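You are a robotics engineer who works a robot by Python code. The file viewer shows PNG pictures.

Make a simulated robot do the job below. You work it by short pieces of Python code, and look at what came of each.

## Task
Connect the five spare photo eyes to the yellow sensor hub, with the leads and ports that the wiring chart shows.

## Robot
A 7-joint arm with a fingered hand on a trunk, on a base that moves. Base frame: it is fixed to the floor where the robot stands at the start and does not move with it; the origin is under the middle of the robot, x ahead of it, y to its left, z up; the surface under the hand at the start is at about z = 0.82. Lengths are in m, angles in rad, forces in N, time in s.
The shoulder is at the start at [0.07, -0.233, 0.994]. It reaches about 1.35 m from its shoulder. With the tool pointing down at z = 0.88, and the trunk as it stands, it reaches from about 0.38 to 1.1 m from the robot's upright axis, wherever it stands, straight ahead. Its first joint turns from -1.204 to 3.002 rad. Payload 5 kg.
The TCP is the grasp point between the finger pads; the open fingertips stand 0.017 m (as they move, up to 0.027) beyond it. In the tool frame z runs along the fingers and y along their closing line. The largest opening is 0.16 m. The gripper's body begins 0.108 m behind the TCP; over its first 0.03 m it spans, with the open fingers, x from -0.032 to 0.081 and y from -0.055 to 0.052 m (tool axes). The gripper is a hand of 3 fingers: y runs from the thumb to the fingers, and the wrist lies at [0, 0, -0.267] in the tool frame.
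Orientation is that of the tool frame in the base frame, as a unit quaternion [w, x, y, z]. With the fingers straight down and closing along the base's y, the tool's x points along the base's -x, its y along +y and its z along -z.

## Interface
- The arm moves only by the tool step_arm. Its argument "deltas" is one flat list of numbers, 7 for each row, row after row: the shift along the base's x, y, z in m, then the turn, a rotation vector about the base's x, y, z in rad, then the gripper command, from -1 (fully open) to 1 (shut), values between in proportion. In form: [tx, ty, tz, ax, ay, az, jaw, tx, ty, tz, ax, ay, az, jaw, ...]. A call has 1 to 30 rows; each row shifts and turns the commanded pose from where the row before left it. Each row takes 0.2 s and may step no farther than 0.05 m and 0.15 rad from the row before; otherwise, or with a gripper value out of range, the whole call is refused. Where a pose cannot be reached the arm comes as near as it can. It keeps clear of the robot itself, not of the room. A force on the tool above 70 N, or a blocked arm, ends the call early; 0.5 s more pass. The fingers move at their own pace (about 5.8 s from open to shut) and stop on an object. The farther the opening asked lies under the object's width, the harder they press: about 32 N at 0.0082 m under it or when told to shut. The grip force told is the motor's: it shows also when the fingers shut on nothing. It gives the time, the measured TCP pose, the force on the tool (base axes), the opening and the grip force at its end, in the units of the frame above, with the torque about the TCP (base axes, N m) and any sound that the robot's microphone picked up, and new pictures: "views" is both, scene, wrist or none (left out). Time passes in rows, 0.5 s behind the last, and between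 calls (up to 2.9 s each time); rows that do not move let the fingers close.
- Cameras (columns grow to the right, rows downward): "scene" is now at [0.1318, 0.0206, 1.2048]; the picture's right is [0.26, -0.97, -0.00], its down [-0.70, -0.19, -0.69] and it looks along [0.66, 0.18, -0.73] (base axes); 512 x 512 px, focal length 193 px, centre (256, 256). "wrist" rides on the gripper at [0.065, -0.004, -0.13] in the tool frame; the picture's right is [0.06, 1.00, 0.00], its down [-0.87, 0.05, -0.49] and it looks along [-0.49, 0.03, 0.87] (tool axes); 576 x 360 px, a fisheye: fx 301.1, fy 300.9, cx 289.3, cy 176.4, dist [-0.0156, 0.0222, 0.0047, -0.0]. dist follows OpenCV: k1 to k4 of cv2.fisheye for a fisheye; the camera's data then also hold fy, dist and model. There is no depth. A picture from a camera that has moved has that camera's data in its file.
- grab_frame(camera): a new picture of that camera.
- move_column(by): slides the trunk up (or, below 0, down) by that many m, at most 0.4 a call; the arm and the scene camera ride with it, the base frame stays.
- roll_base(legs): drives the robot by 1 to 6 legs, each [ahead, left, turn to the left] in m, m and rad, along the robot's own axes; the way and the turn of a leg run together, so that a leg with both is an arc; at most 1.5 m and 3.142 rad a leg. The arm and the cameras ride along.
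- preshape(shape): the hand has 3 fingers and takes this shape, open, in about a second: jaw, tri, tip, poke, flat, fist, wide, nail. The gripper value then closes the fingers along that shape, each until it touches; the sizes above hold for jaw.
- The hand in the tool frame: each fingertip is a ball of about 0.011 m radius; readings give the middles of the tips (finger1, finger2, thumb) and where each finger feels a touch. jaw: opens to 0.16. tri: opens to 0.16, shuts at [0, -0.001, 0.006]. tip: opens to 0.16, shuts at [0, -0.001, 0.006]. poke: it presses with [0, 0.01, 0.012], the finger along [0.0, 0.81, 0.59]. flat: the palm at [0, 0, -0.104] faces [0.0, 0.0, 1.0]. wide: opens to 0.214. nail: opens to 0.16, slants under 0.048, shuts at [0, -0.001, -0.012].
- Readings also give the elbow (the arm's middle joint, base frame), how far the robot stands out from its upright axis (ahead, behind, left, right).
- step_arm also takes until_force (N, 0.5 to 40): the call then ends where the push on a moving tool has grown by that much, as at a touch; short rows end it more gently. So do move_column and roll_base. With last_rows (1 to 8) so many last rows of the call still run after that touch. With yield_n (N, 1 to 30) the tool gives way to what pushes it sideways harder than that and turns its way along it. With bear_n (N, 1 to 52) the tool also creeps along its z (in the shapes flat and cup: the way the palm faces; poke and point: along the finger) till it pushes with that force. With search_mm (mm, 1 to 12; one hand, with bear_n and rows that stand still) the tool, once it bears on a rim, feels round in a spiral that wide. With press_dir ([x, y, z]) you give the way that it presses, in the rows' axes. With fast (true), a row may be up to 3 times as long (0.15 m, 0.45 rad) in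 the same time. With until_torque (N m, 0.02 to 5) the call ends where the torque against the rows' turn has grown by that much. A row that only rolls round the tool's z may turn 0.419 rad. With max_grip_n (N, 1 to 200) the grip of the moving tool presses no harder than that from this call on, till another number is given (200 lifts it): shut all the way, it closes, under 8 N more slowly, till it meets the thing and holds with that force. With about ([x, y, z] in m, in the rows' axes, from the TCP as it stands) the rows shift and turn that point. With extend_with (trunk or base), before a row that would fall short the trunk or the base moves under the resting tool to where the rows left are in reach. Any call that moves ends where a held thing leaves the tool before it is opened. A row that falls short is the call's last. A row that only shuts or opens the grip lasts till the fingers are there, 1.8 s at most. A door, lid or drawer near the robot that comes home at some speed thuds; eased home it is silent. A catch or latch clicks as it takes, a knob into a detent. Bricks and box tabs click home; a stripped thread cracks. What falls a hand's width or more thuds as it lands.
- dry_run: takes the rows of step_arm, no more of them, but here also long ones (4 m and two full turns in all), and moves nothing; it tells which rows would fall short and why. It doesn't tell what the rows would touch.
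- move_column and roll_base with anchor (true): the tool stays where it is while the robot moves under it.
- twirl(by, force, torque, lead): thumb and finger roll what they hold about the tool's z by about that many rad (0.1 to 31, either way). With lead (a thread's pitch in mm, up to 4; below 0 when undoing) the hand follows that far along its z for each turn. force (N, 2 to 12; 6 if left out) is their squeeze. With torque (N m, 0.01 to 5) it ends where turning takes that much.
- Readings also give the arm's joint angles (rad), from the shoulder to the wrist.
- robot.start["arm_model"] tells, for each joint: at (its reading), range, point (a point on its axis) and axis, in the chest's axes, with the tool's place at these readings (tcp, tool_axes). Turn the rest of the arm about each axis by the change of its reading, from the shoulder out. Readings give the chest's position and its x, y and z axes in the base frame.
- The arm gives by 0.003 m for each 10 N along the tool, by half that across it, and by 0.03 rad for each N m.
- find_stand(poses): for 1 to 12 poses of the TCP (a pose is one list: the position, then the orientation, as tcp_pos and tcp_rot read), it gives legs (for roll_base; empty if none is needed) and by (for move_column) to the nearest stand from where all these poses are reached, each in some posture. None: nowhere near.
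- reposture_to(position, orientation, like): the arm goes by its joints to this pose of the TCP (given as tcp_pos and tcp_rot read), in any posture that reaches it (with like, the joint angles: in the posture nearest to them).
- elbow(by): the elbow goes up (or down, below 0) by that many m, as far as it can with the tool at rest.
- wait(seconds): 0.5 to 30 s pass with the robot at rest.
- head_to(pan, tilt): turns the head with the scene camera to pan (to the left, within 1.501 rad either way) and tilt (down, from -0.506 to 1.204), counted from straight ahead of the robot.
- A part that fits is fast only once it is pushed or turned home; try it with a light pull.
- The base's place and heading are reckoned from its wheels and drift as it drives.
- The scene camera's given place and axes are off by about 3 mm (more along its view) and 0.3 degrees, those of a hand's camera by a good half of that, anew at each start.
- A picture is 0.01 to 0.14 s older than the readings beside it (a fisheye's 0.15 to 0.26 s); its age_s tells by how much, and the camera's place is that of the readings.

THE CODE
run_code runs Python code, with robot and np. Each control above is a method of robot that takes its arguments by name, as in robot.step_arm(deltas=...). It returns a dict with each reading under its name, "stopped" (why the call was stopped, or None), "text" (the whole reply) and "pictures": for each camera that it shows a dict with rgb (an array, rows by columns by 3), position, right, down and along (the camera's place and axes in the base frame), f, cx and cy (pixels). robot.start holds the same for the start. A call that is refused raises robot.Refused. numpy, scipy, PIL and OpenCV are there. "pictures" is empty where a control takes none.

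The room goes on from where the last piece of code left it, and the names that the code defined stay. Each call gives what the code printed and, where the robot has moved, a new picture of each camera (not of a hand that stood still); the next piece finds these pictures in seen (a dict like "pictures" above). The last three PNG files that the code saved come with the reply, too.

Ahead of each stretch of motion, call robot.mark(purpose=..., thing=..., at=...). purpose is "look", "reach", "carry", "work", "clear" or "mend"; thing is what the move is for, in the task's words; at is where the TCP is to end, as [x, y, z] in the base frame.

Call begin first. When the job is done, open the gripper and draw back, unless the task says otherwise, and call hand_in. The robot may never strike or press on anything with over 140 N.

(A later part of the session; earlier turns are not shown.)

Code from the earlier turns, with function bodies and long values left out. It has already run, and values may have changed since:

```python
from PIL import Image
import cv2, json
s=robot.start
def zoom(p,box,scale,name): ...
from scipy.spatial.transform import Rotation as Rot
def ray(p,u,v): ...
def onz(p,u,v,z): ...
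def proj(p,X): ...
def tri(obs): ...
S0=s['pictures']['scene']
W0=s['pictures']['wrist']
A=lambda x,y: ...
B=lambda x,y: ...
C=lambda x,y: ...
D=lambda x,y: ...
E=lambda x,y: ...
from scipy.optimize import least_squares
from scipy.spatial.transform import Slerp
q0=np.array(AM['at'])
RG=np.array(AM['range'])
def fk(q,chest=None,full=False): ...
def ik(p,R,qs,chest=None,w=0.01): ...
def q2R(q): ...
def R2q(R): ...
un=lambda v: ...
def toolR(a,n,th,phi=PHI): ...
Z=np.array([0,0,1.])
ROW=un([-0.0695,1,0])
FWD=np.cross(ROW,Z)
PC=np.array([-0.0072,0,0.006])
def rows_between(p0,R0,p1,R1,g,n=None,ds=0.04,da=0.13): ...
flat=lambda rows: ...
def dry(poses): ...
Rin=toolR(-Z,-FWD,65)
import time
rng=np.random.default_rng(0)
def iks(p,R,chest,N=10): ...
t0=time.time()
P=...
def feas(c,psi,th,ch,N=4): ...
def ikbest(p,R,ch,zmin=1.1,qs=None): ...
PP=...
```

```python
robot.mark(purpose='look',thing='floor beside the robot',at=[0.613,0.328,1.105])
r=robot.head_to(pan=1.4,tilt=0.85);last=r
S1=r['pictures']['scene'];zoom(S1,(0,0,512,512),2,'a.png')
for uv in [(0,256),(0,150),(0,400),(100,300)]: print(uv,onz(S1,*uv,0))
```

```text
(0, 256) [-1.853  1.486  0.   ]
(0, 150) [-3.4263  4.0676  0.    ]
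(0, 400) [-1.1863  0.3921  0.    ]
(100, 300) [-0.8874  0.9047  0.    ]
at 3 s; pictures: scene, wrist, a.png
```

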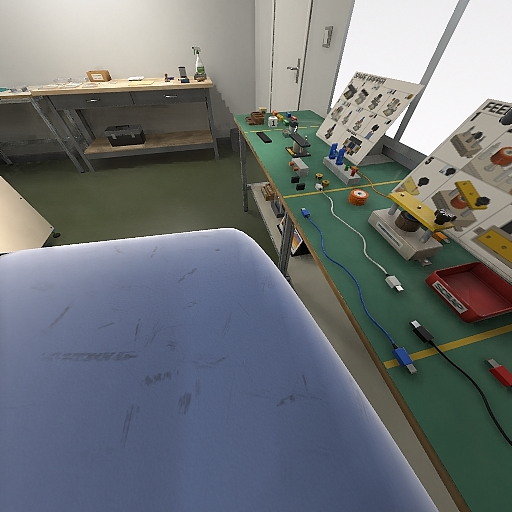

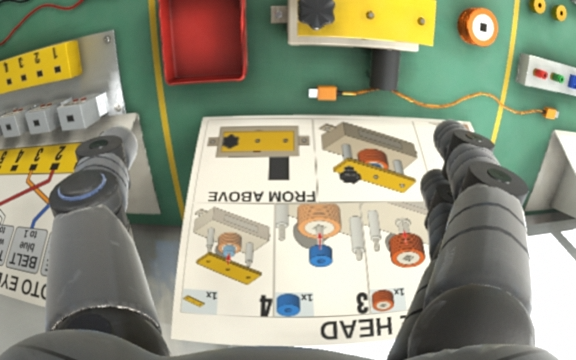

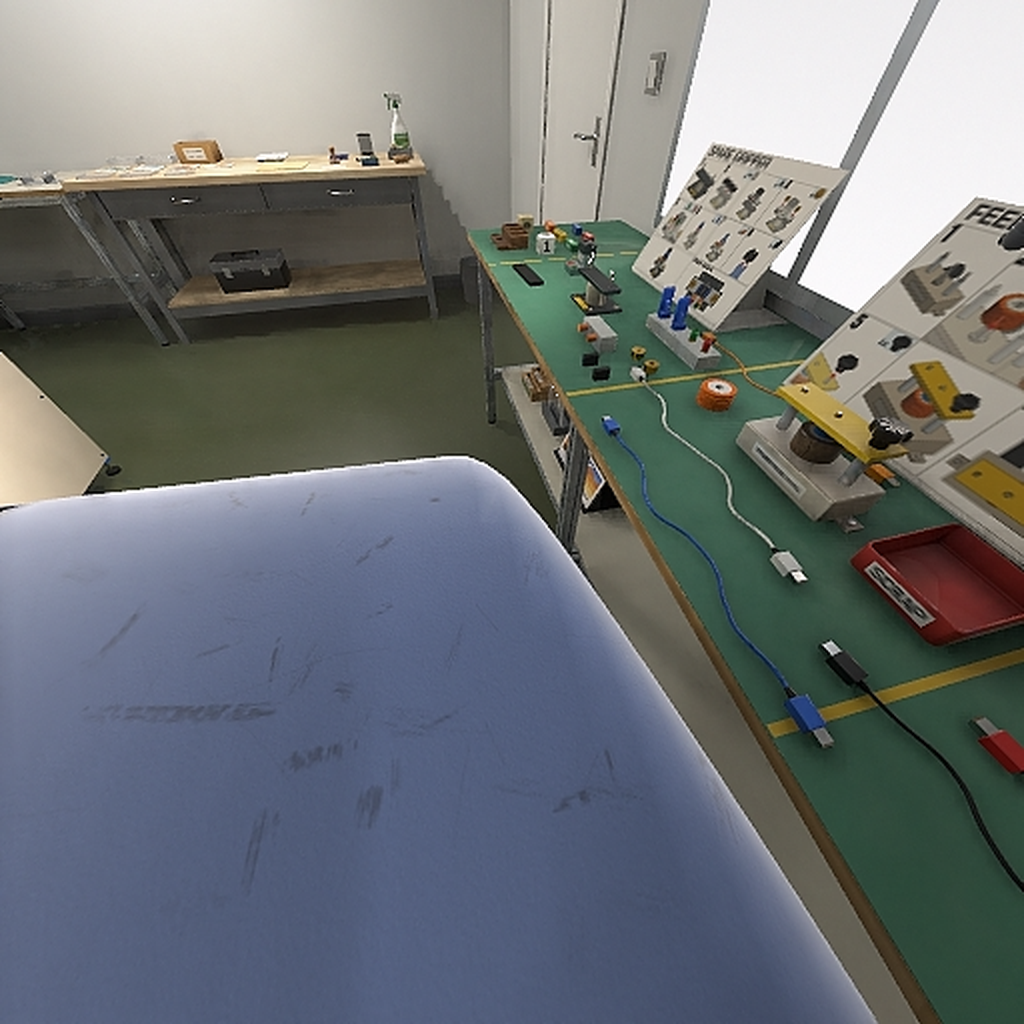

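```python
robot.mark(purpose='reach',thing='plug of the red lead',at=[0.486,0.063,0.831])
r=robot.roll_base(legs=[[-0.12,0.25,0]]);print(r['text']);S2=r['pictures']['scene'];W2=robot.grab_frame(camera='wrist')['pictures']['wrist']
if not r['stopped']:
    r=robot.move_column(by=0.25)
    r=robot.head_to(pan=-0.1,tilt=0.75);last=r;print(r['text'])
```

```text
t: 4.7
tcp_pos: [0.495, 0.5775, 1.1058]
tcp_rot: [-0.001, -0.002, 1.0, 0.0]
wrist_force: [-0.1, 0.3, 0.3]
moment: [0.0, 0.03, -0.04]
width: 0.1602
finger_force: 0.1
shape: tip
fingertips: [[0.0148, 0.0896, 0.0059], [-0.0152, 0.0901, 0.0053], [0.0004, -0.0929, 0.0047]]
joint angles: [2.499, -0.236, -1.834, 1.23, -1.461, 1.007, 1.398]
elbow: [0.2823, 0.1837, 1.4168]
trunk travel left (down, up): [-0.384, 0.556]
robot x, y, heading: [-0.1208, 0.2566, 0.001]
stands out: [0.673, 0.28, 0.427, 0.317]
chest position: [-0.115, 0.2514, 0.9938]
chest axes: [[1.0, 0.0014, -0.004], [-0.0014, 1.0, 0.0007], [0.004, -0.0007, 1.0]]
head pan, tilt: [1.4, 0.85]
t: 10.3
tcp_pos: [0.4939, 0.5774, 1.357]
tcp_rot: [0.0, -0.002, 1.0, 0.0]
wrist_force: [-0.5, -0.1, -0.5]
moment: [0.05, 0.0, -0.03]
width: 0.1602
finger_force: 0.1
shape: tip
fingertips: [[0.0148, 0.0896, 0.0059], [-0.0152, 0.0901, 0.0053], [0.0004, -0.0929, 0.0047]]
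joint angles: [2.501, -0.236, -1.834, 1.232, -1.459, 1.009, 1.4]
elbow: [0.2785, 0.1851, 1.6685]
trunk travel left (down, up): [-0.634, 0.306]
robot x, y, heading: [-0.1205, 0.2561, 0.001]
stands out: [0.672, 0.28, 0.428, 0.317]
chest position: [-0.1148, 0.2514, 1.2421]
chest axes: [[1.0, 0.0012, -0.0037], [-0.0012, 1.0, 0.0], [0.0037, 0.0, 1.0]]
head pan, tilt: [-0.098, 0.749]
at 10 s; pictures: scene, wrist
```

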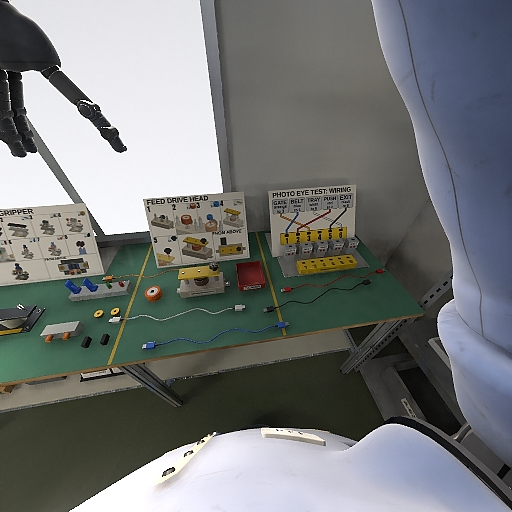

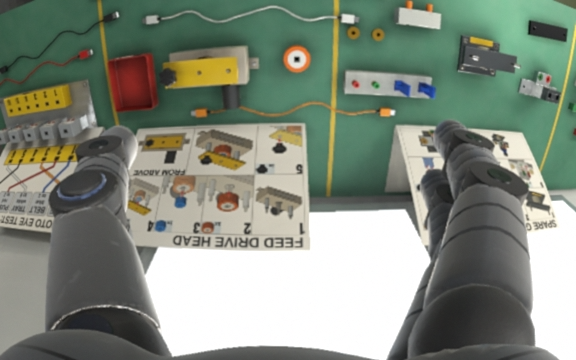

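```python
S3=seen['scene'];W3=seen['wrist']
from scipy.interpolate import CubicSpline,PchipInterpolator
from scipy.spatial.transform import RotationSpline
G=lambda w:float(np.clip(1-2*w/0.16,-1,1))
def cur(): return np.array(last['tcp_pos']),q2R(last['tcp_rot'])
def path(poses,g,v=0.04,om=0.12,nmin=2,ease=True):
    p0,R0=cur();ps=[p0]+[np.array(p,float) for p,_ in poses];Rs=Rot.from_matrix([R0]+[R for _,R in poses])
    d=[max(np.linalg.norm(ps[i+1]-ps[i])/v,(Rs[i+1]*Rs[i].inv()).magnitude()/om,1e-3) for i in range(len(poses))]
    T=np.r_[0,np.cumsum(d)]
    P_=PchipInterpolator(T,np.array(ps));R_=Slerp(T,Rs)
    n=max(nmin,int(np.ceil(T[-1])))
    while True:
        w=np.ones(n)
        if ease:
            k=min(3,n//2)
            for i in range(k): w[i]=w[-1-i]=(i+1)/(k+1)
        tt=np.r_[0,np.cumsum(w)]/w.sum()*T[-1];tt=np.clip(tt,0,T[-1])
        pp=P_(tt);rr=R_(tt);dp=np.diff(pp,axis=0);dr=(rr[1:]*rr[:-1].inv()).as_rotvec()
        if np.linalg.norm(dp,axis=1).max()<=min(v*1.2,.0495) and np.linalg.norm(dr,axis=1).max()<=min(om*1.1,.148):break
        n+=1
    return [list(dp[i])+list(dr[i])+[g] for i in range(n)]
LOG=[]
def step(rows,show=True,**k):
    global last
    for i in range(0,len(rows),30):
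        last=robot.step_arm(deltas=flat(rows[i:i+30]),**k);LOG.append(last)
        if last['stopped']:break
    if show:print('\n'.join(l for l in last['text'].split('\n') if not l.startswith(('trunk','robot x','stands','chest a','head','shape'))))
    return last
def check(rows):
    if len(rows)>30:
        rr=[]
        for i in range(0,len(rows),2):
            ch=np.array(rows[i:i+2]);Q=Rot.identity()
            for x in ch:Q=Rot.from_rotvec(x[3:6])*Q
            rr.append(list(ch[:,:3].sum(0))+list(Q.as_rotvec())+[ch[-1,6]])
        return check(rr)
    t=robot.dry_run(deltas=flat(rows))['text'].split('\n')[0]
    if not t.startswith('every'):print(t)
    return t.startswith('every')
print(last['tcp_rot'],last['tcp_pos'])
a=un([-.09,1,0]);R=toolR(a,Z,65);c=np.array([.486,.063,.831])
rows=path([(c+[0,0,.10]-a*0.03,R)],G(0.03),v=0.035,om=0.1);print(len(rows))
if check(rows): step(rows)
```

```text
[0.0, -0.002, 1.0, 0.0] [0.4939, 0.5774, 1.357]
20
t: 15.3
tcp_pos: [0.4888, 0.0351, 0.9319]
tcp_rot: [-0.327, 0.445, 0.715, 0.428]
wrist_force: [0.4, -0.3, 0.3]
moment: [0.0, 0.02, 0.01]
width: 0.0291
finger_force: 0.1
fingertips: [[0.0155, 0.0252, 0.007], [-0.0151, 0.0262, 0.0063], [-0.0005, -0.0265, 0.004]]
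joint angles: [1.48, 1.288, -1.765, 2.035, -0.534, 0.716, 2.101]
elbow: [0.1401, -0.5157, 1.2215]
joints allow a turn about the tool's z of: [0.873, -5.236]
chest position: [-0.1154, 0.2456, 1.2447]
at 15 s; pictures: scene, wrist
```

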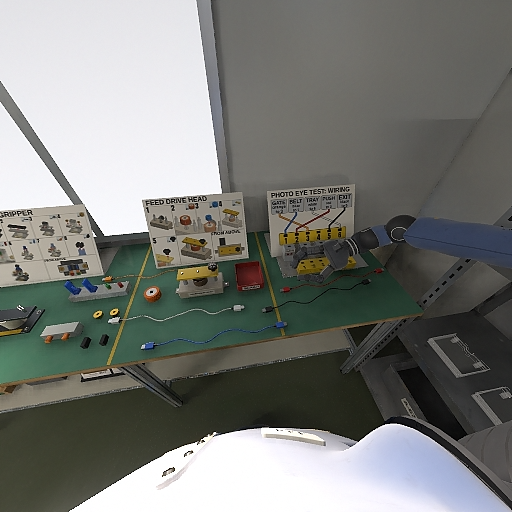

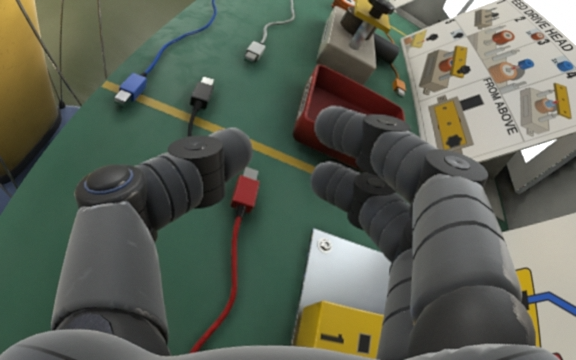

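```python
S4=seen['scene'];W4=seen['wrist'];L4=last
def intool(p,rd):
    P,R=np.array(rd['tcp_pos']),q2R(rd['tcp_rot']);q=dict(p)
    q['position']=R.T@(np.array(p['position'])-P)
    for k in('right','down','along'):q[k]=R.T@np.array(p[k])
    return q
T4=intool(W4,last);print({k:T4[k] for k in('position','right','down','along')})
def onx(p,u,v,x):
    o,d=ray(p,u,v);return o+d*(x-o[0])/d[0]
print('thumb dip',onx(T4,195,147,.011),'pip',onx(T4,107,180,.014))
print('f1 dip',onx(T4,384,122,.026),'pip',onx(T4,457,165,.028))
print(proj(T4,np.array(last['fingertips'])))
print('rack',onz(S4,352,372,0),onz(S0,362,345,0),onz(S0,385,470,0))
zoom(W4,(140,60,420,260),4,'a.png');zoom(S4,(256,150,512,450),4,'b.png')
```

```text
{'position': array([ 0.0669, -0.0056, -0.1311]), 'right': array([ 0.0638,  0.9979, -0.0005]), 'down': array([-0.8682,  0.0552, -0.4931]), 'along': array([-0.4922,  0.0319,  0.8699])}
thumb dip [ 0.011  -0.0448 -0.01  ] pip [ 0.014  -0.0693 -0.0478]
f1 dip [ 0.026   0.0412 -0.0026] pip [ 0.028   0.0556 -0.0477]
[[344.4654 132.5281]
 [338.2214 186.0419]
 [239.1473 158.062 ]]
rack [ 0.3691 -0.4396  0.    ] [ 0.6855 -0.4851  0.    ] [ 0.177  -0.5254  0.    ]
at 15 s; pictures: a.png, b.png
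```

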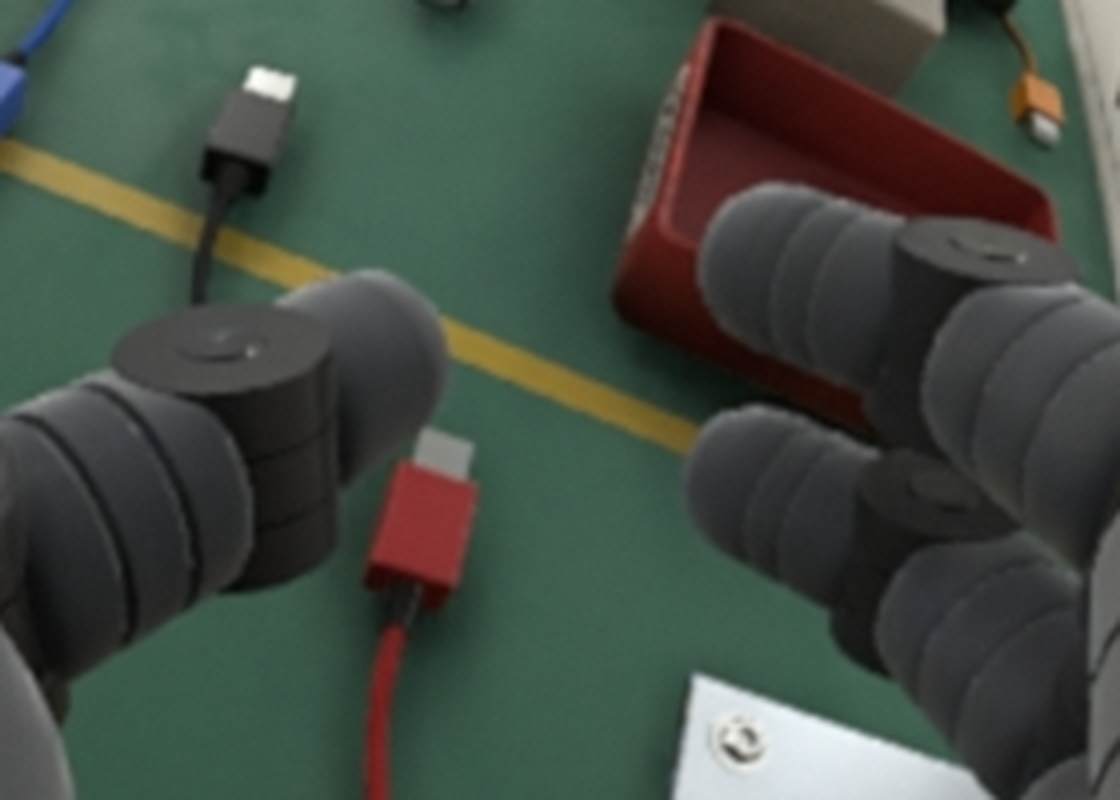

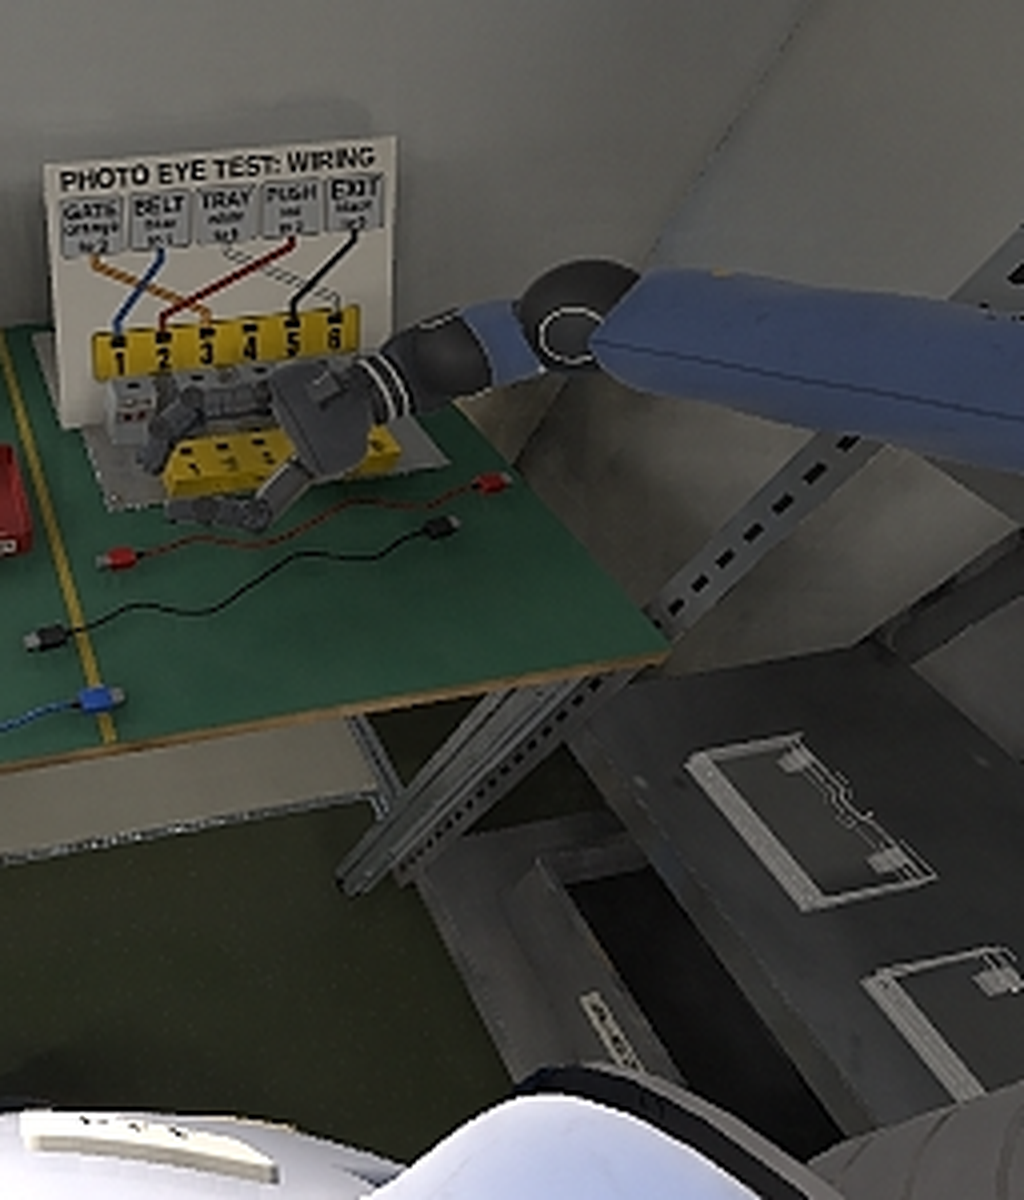

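```python
robot.mark(purpose='look',thing='rack beside the elbow',at=list(last['tcp_pos']))
last=robot.head_to(pan=-0.75,tilt=0.6);S5=last['pictures']['scene']
im=cv2.resize(S5['rgb'],None,fx=2,fy=2,interpolation=cv2.INTER_CUBIC)
im=np.clip((im/255.)**0.7*255,0,255).astype(np.uint8)
for z in np.arange(0,2.01,.2):
    u,v=(proj(S5,[.37,-.55,z])[0]+.5)*2;cv2.circle(im,(int(u),int(v)),3,(255,0,0),-1);cv2.putText(im,'%.1f'%z,(int(u)-35,int(v)),0,.5,(255,0,0))
u,v=(proj(S5,last['elbow'])[0]+.5)*2;cv2.circle(im,(int(u),int(v)),5,(0,255,0),-1)
Image.fromarray(im).save('a.png')
```

```text
at 17 s; pictures: scene, wrist, a.png
```

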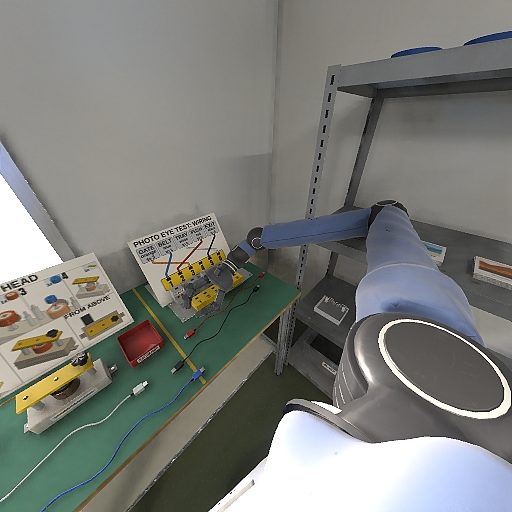

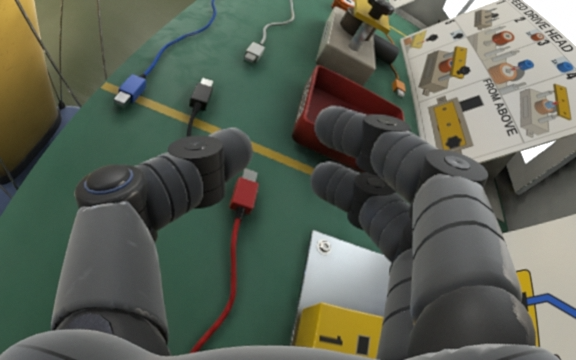

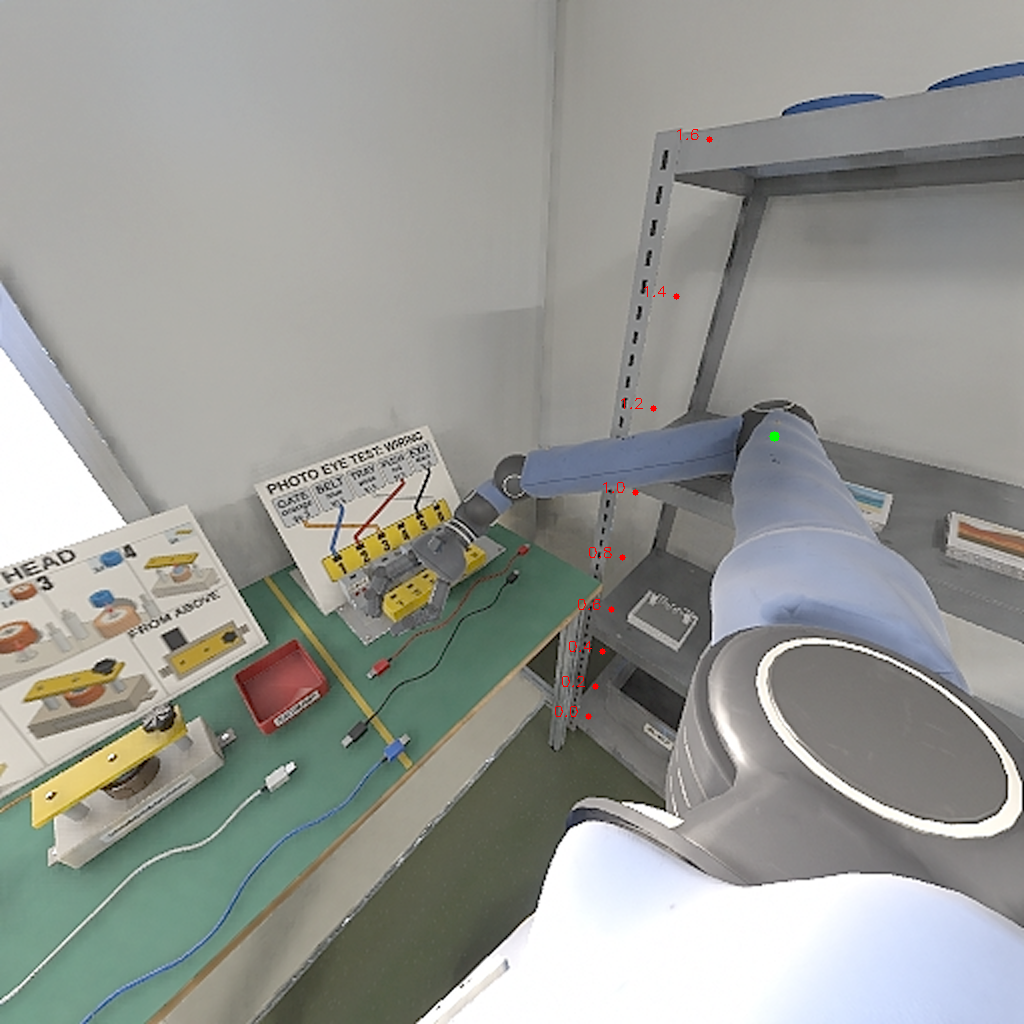

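```python
F=lambda x,y:(S5,x/2-.5,y/2-.5)
def bear(p,u,v):
    o,d=ray(p,u,v);return o[:2],d[:2]/np.linalg.norm(d[:2])
bs=[bear(*F(660,195)),bear(*F(608,505)),bear(S4,256+760/4,150+525/4)]
print(bs)
zoom(S0,(330,330,512,512),6,'a.png')
print(onz(*F(575,722),0),onz(S4,256+402/4,150+880/4,0))
print([bear(S0,*q) for q in[(400,397),(450,388),(490,380)]])
```

```text
[(array([0.0005, 0.1831]), array([ 0.5104, -0.86  ])), (array([0.0005, 0.1831]), array([ 0.5117, -0.8592])), (array([0.0181, 0.2353]), array([ 0.4635, -0.8861]))]
[ 0.3927 -0.4955  0.    ] [ 0.3777 -0.4753  0.    ]
[(array([0.1318, 0.0206]), array([ 0.4494, -0.8933])), (array([0.1318, 0.0206]), array([ 0.4322, -0.9018])), (array([0.1318, 0.0206]), array([ 0.4258, -0.9048]))]
at 17 s; pictures: a.png
```

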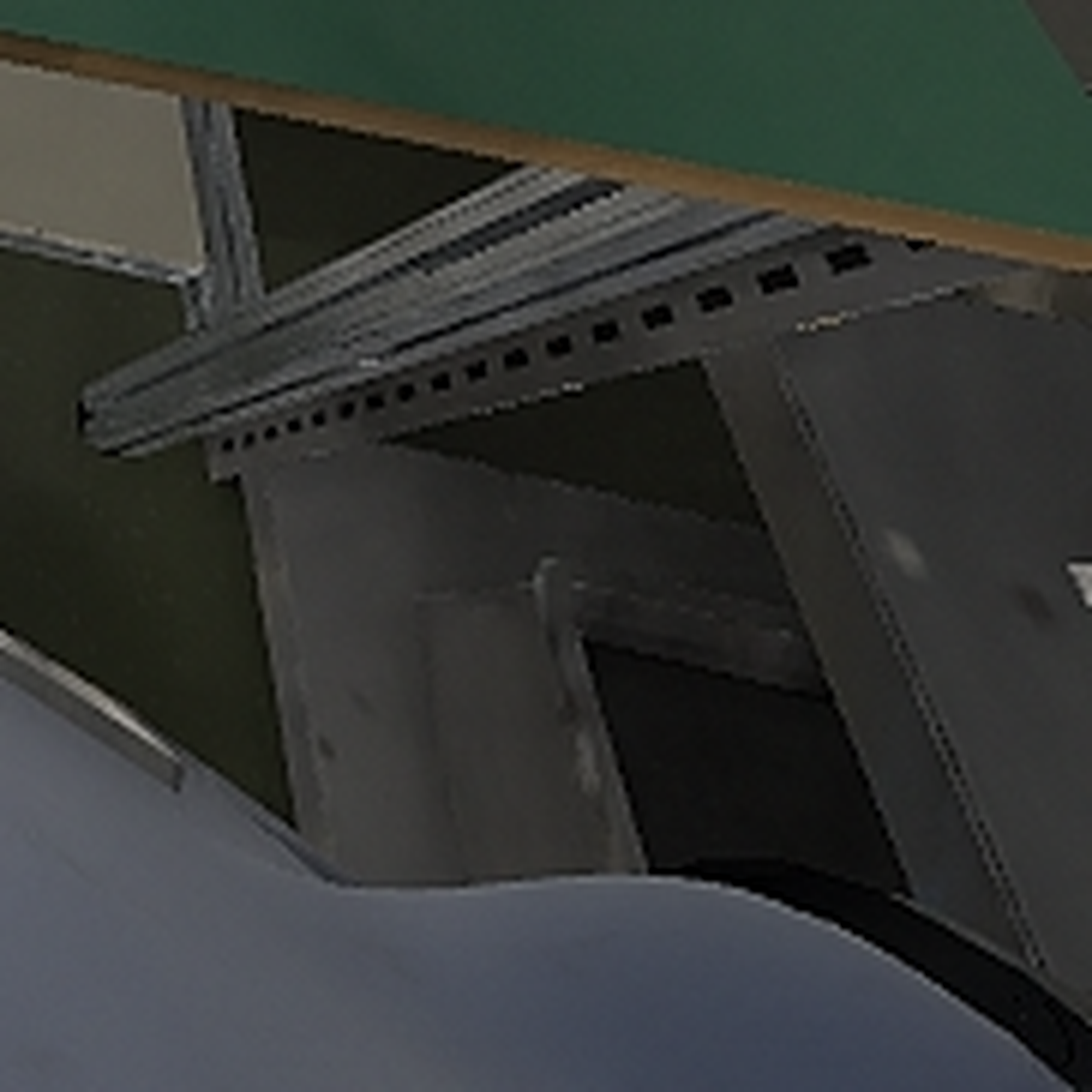

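```python
b0=bear(S0,330+780/6-.5,330+279/6-.5);b1=bs[0]
t=np.linalg.solve(np.stack([b0[1],-b1[1]],1),b1[0]-b0[0]);POST=b0[0]+t[0]*b0[1];print('post',POST,onz(S0,330+212/6-.5,330+465/6-.5,0))
def onplane(p,u,v,P,N):
    o,d=ray(p,u,v);return o+d*((np.array(P)-o)@N)/(d@N)
for q in [(680,130),(1020,80),(677,173),(1020,133),(615,470),(728,505),(612,495),(1020,640)]:
    print(q,onplane(*F(*q),np.r_[POST,0],ROW))
# plug corners (red, W4)
H=lambda x,y:(W4,140+x/4-.5,60+y/4-.5)
for z in (0.830,0.834,0.838):
    c4=[onz(*H(*q),z) for q in [(400,461),(479,484),(455,589),(368,563)]];print(z,np.array(c4),[np.linalg.norm(c4[i]-c4[(i+1)%4]).round(4) for i in range(4)])
print(tri([H(425,524),A(65,778)]))
print('plate corner',tri([H(694,674),C(284,76)]),tri([H(694,674),A(90,711)]))
```

```text
post [ 0.3792 -0.4551] [ 0.3778 -0.4678 -0.    ]
(680, 130) [ 0.3663 -0.456   1.5978]
(1020, 80) [ 0.0602 -0.4772  1.5917]
(677, 173) [ 0.3597 -0.4564  1.5547]
(1020, 133) [ 0.0421 -0.4785  1.556 ]
(615, 470) [ 0.3778 -0.4552  1.0902]
(728, 505) [ 0.1573 -0.4705  1.1028]
(612, 495) [ 0.375  -0.4554  1.0303]
(1020, 640) [-0.2069 -0.4958  1.0632]
0.83 [[0.4676 0.0866 0.83  ]
 [0.4852 0.0901 0.83  ]
 [0.489  0.0638 0.83  ]
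 [0.4706 0.0606 0.83  ]] [np.float64(0.0179), np.float64(0.0267), np.float64(0.0186), np.float64(0.0262)]
0.834 [[0.4676 0.0838 0.834 ]
 [0.4849 0.0873 0.834 ]
 [0.4886 0.0614 0.834 ]
 [0.4706 0.0583 0.834 ]] [np.float64(0.0176), np.float64(0.0262), np.float64(0.0183), np.float64(0.0257)]
0.838 [[0.4677 0.081  0.838 ]
 [0.4846 0.0844 0.838 ]
 [0.4882 0.059  0.838 ]
 [0.4706 0.056  0.838 ]] [np.float64(0.0172), np.float64(0.0257), np.float64(0.0179), np.float64(0.0252)]
(array([0.4777, 0.0687, 0.84  ]), [0.0001, 0.0001])
plate corner (array([0.5472, 0.0684, 0.8302]), [0.0039, 0.0039]) (array([0.5422, 0.0674, 0.8314]), [0.0008, 0.0008])
at 17 s; pictures: none, as the robot has not moved
```

```python
Rin=toolR(-Z,-FWD,56)
PP=[('redL',[.48,.07,.831],un([-.15,1,0]),56),('blkL',[.405,.154,.831],un([-.2,1,0]),56),('blL',[.311,.557,.831],ROW,56),('whL',[.416,.70,.831],un([-.1,1,0]),56),('orL',[.613,.803,.831],ROW,56),
('redR',[.546,-.36,.831],un([.11,-1,0]),50),('blkR',[.49,-.27,.831],un([.25,-1,0]),50),('blR',[.338,.126,.831],un([.12,-1,0]),50),
('hub1',[.6,-.024,.88],None,0),('hub1u',[.58,-.024,.98],None,0),('hub6',[.61,-.234,.88],None,0),('gate',[.66,.025,.925],None,0),('exit',[.68,-.274,.925],None,0)]
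print([p[0] for p in PP])
def best2(p,R,ch):
    o=[ikbest(p,R,ch,qs=np.array(sd)) for sd in ([1.4,.7,-1.7,2.1,-.6,-.2,1.5],[1.8,.2,-2.2,1.8,-1.2,-.5,-.5],[1.2,1.,-1.2,1.8,-1.2,-1,-1])]
    return max(o,key=lambda x:x[2] if x[1]<.005 else -x[1])
for x in (-.05,-.15,-.25):
  for y in (0.45,0.6,0.75):
    for z in (1.2,1.35):
        ms=[]
        for nm,c,a,th in PP:
            R=toolR(a,Z,th) if a is not None else Rin
            q,e,m,el=best2(np.array(c)-R@PC,R,[x,y,z]);ms.append(m if e<0.005 else -e)
        print(x,y,z,np.round(ms,2))
```

```text
['redL', 'blkL', 'blL', 'whL', 'orL', 'redR', 'blkR', 'blR', 'hub1', 'hub1u', 'hub6', 'gate', 'exit']
-0.05 0.45 1.2 [ 0.53  0.32 -0.04  0.27  0.49 -0.09  0.23 -0.09  0.22  0.16  0.52  0.27  0.7 ]
-0.05 0.45 1.35 [ 0.68  0.48  0.17  0.44  0.68  0.07 -0.01 -0.06  0.32  0.2   0.61  0.34  0.74]
-0.05 0.6 1.2 [ 0.22  0.52 -0.08  0.15  0.57  0.08  0.44 -0.21  0.41  0.36  0.75  0.38  0.74]
-0.05 0.6 1.35 [ 0.47  0.56  0.14  0.33  0.75  0.35  0.31 -0.29  0.5   0.4   0.89  0.5   0.73]
-0.05 0.75 1.2 [-0.05  0.64  0.02  0.13  0.53  0.4   0.62 -0.02  0.67  0.63  0.78  0.67  0.41]
-0.05 0.75 1.35 [ 0.21  0.29  0.21  0.31  0.68  0.65  0.71 -0.25  0.75  0.66  0.86  0.73  0.69]
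-0.15 0.45 1.2 [ 0.56  0.51  0.14  0.45  0.58  0.   -0.06  0.02  0.41  0.32  0.52  0.45  0.49]
-0.15 0.45 1.35 [ 0.67  0.66  0.31  0.61  0.62  0.14  0.06 -0.04  0.5   0.39  0.79  0.55  0.71]
-0.15 0.6 1.2 [ 0.31  0.38  0.11  0.35  0.65  0.17  0.07 -0.22  0.5   0.3   0.52  0.46  0.49]
-0.15 0.6 1.35 [ 0.49  0.56  0.29  0.51  0.85  0.37  0.31 -0.19  0.68  0.58  0.81  0.68  0.71]
-0.15 0.75 1.2 [-0.04  0.08  0.18  0.33  0.76  0.43  0.36  0.06  0.52  0.69  0.51  0.47  0.49]
-0.15 0.75 1.35 [-0.01  0.33  0.36  0.49  0.87  0.64  0.64 -0.17  0.81  0.82  0.78  0.71  0.61]
-0.25 0.45 1.2 [0.57 0.64 0.33 0.57 0.57 0.08 0.02 0.   0.53 0.41 0.56 0.5  0.54]
-0.25 0.45 1.35 [ 0.66  0.71  0.49  0.82  0.51  0.2   0.13 -0.02  0.71  0.58  0.77  0.65  0.71]
-0.25 0.6 1.2 [ 0.33  0.43  0.3   0.56  0.76  0.24  0.16 -0.16  0.55  0.41  0.57  0.52  0.54]
-0.25 0.6 1.35 [ 0.43  0.56  0.47  0.72  0.75  0.46  0.34 -0.1   0.76  0.62  0.78  0.69  0.71]
-0.25 0.75 1.2 [-0.01  0.13  0.37  0.55  0.81  0.48  0.4  -0.23  0.56  0.41  0.57  0.53 -0.01]
-0.25 0.75 1.35 [ 0.04  0.28  0.53  0.7   0.86  0.51  0.63 -0.07  0.78  0.63  0.65  0.71 -0.02]
at 17 s; pictures: none, as the robot has not moved
```

```python
print(onz(S1,56,236,0))
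robot.mark(purpose='reach',thing='left plug of the white lead',at=[0.416,0.692,0.831])
last=robot.move_column(by=0.10);print(last['stopped'],last['tcp_pos'],last['elbow'])
W5=robot.grab_frame(camera='wrist')['pictures']['wrist']
last=robot.roll_base(legs=[[0,0.35,0]]);print(last['stopped'])
last=robot.head_to(pan=-0.45,tilt=0.7);print(last['text'])
```

```text
[-1.5144  1.6729  0.    ]
None [0.4881, 0.0344, 1.0315] [0.1433, -0.5114, 1.3214]
None
t: 23.2
tcp_pos: [0.4881, 0.3932, 1.0321]
tcp_rot: [-0.326, 0.445, 0.716, 0.428]
wrist_force: [-0.3, 1.1, 0.8]
moment: [0.03, -0.01, 0.03]
width: 0.0291
finger_force: 0.0
shape: tip
fingertips: [[0.0155, 0.0252, 0.007], [-0.0151, 0.0262, 0.0063], [-0.0005, -0.0265, 0.004]]
joint angles: [1.503, 1.292, -1.794, 2.04, -0.517, 0.71, 2.114]
elbow: [0.1454, -0.1574, 1.323]
trunk travel left (down, up): [-0.734, 0.206]
robot x, y, heading: [-0.1214, 0.6025, 0.006]
stands out: [0.692, 0.28, 0.28, 0.859]
chest position: [-0.1155, 0.595, 1.3439]
chest axes: [[0.9999, 0.0102, -0.0031], [-0.0102, 0.9999, 0.0056], [0.0032, -0.0055, 1.0]]
head pan, tilt: [-0.452, 0.7]
at 23 s; pictures: scene, wrist
```

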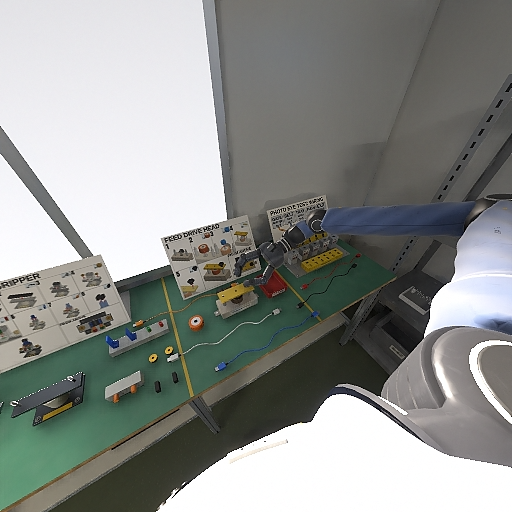

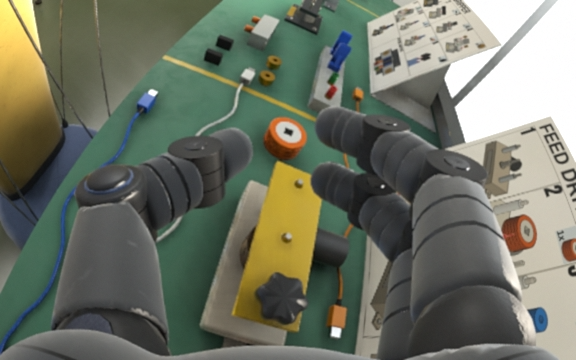

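```python
W6=seen['wrist'];S6=seen['scene']
zoom(W6,(215,45,305,105),12,'a.png');zoom(W3,(320,0,410,60),12,'b.png');zoom(W2,(100,0,500,160),3,'c.png')
```

```text
at 23 s; pictures: a.png, b.png, c.png
```

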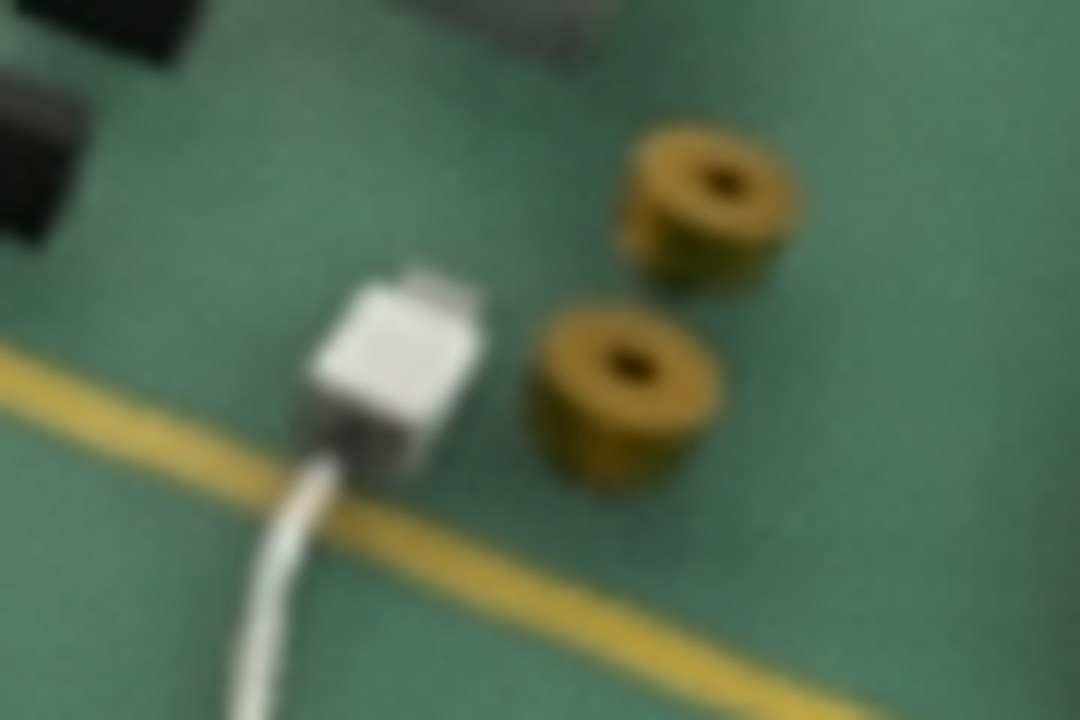

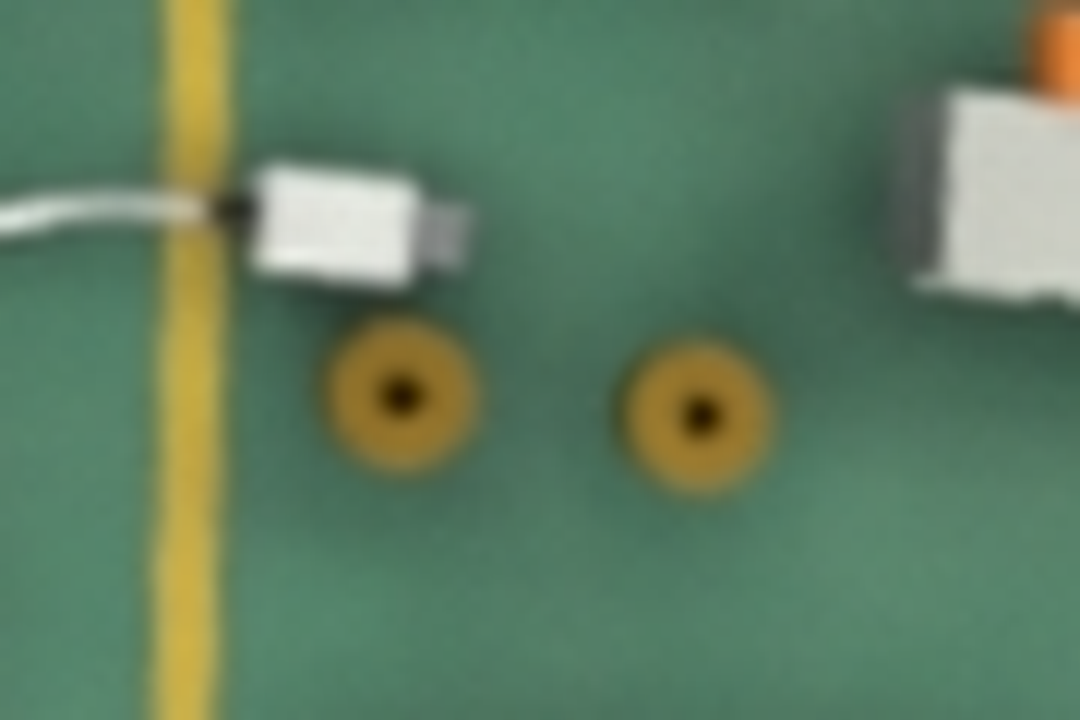

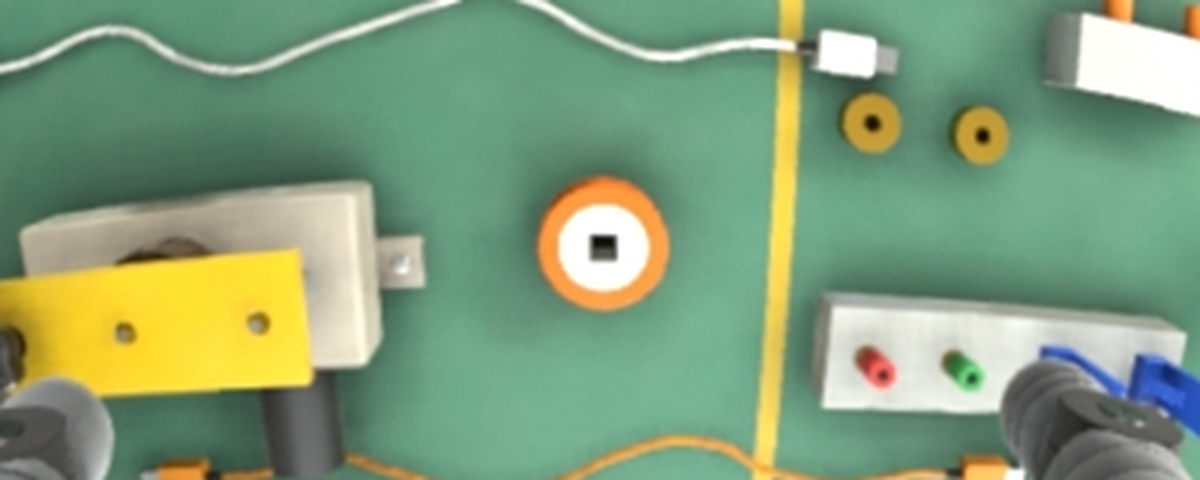

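```python
J=lambda x,y:(W6,215+x/12-.5,45+y/12-.5)
K2=lambda x,y:(W2,100+x/3-.5,y/3-.5)
print(onz(*J(398,352),0.836),onz(*K2(846,54),0.836),tri([J(398,352),K2(846,54)]))
a=un(onz(*K2(897,60),0.834)-onz(*K2(815,50),0.834));print(a)
print(intool(W6,last)['position'],intool(W0,s)['position'])
c=onz(*J(398,352),0.836)-a*0.012;c[2]=0.833
R=toolR(a,Z,56)
rows=path([(np.array([.44,.56,.99]),R),(c-R@PC+[0,0,.06]-a*0.015,R)],G(0.03),v=0.03,om=0.1);print(len(rows))
if check(rows): step(rows)
```

```text
[0.4039 0.6975 0.836 ] [0.4095 0.6913 0.836 ] (array([0.4076, 0.6889, 0.8428]), [0.0023, 0.0023])
[-0.0505  0.9987 -0.    ]
[ 0.0646 -0.0047 -0.1324] [ 0.0646 -0.0065 -0.1312]
13
t: 26.2
tcp_pos: [0.4014, 0.6674, 0.9025]
tcp_rot: [-0.276, 0.482, 0.74, 0.38]
wrist_force: [1.1, -0.7, -0.7]
moment: [-0.01, 0.03, 0.01]
width: 0.0291
finger_force: 0.1
fingertips: [[0.0155, 0.0252, 0.007], [-0.0151, 0.0262, 0.0063], [-0.0005, -0.0265, 0.004]]
joint angles: [1.302, 0.857, -1.84, 2.22, -0.372, -0.019, 2.269]
elbow: [0.3351, -0.0246, 1.232]
joints allow a turn about the tool's z of: [0.698, -5.411]
chest position: [-0.1157, 0.5974, 1.3433]
at 26 s; pictures: scene, wrist
```

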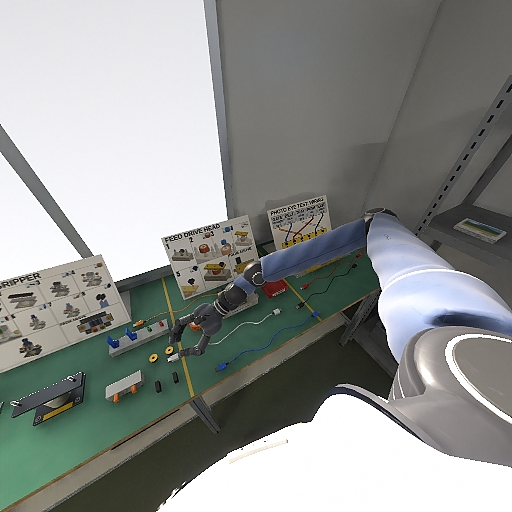

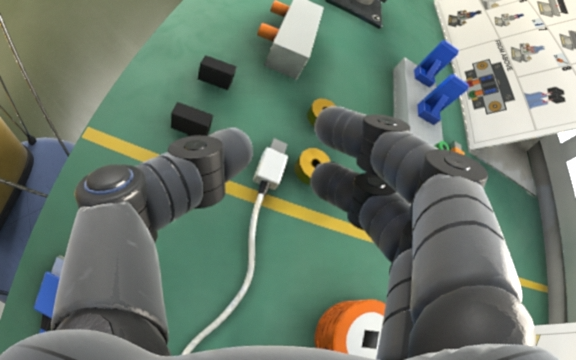

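```python
W7=seen['wrist'];L7=last
print(intool(W7,last)['position'])
zoom(W7,(235,125,335,205),12,'a.png');zoom(W4,(220,155,275,220),16,'b.png');zoom(W4,(100,60,230,120),9,'c.png')
```

```text
[ 0.0645 -0.0018 -0.1301]
at 26 s; pictures: a.png, b.png, c.png
```

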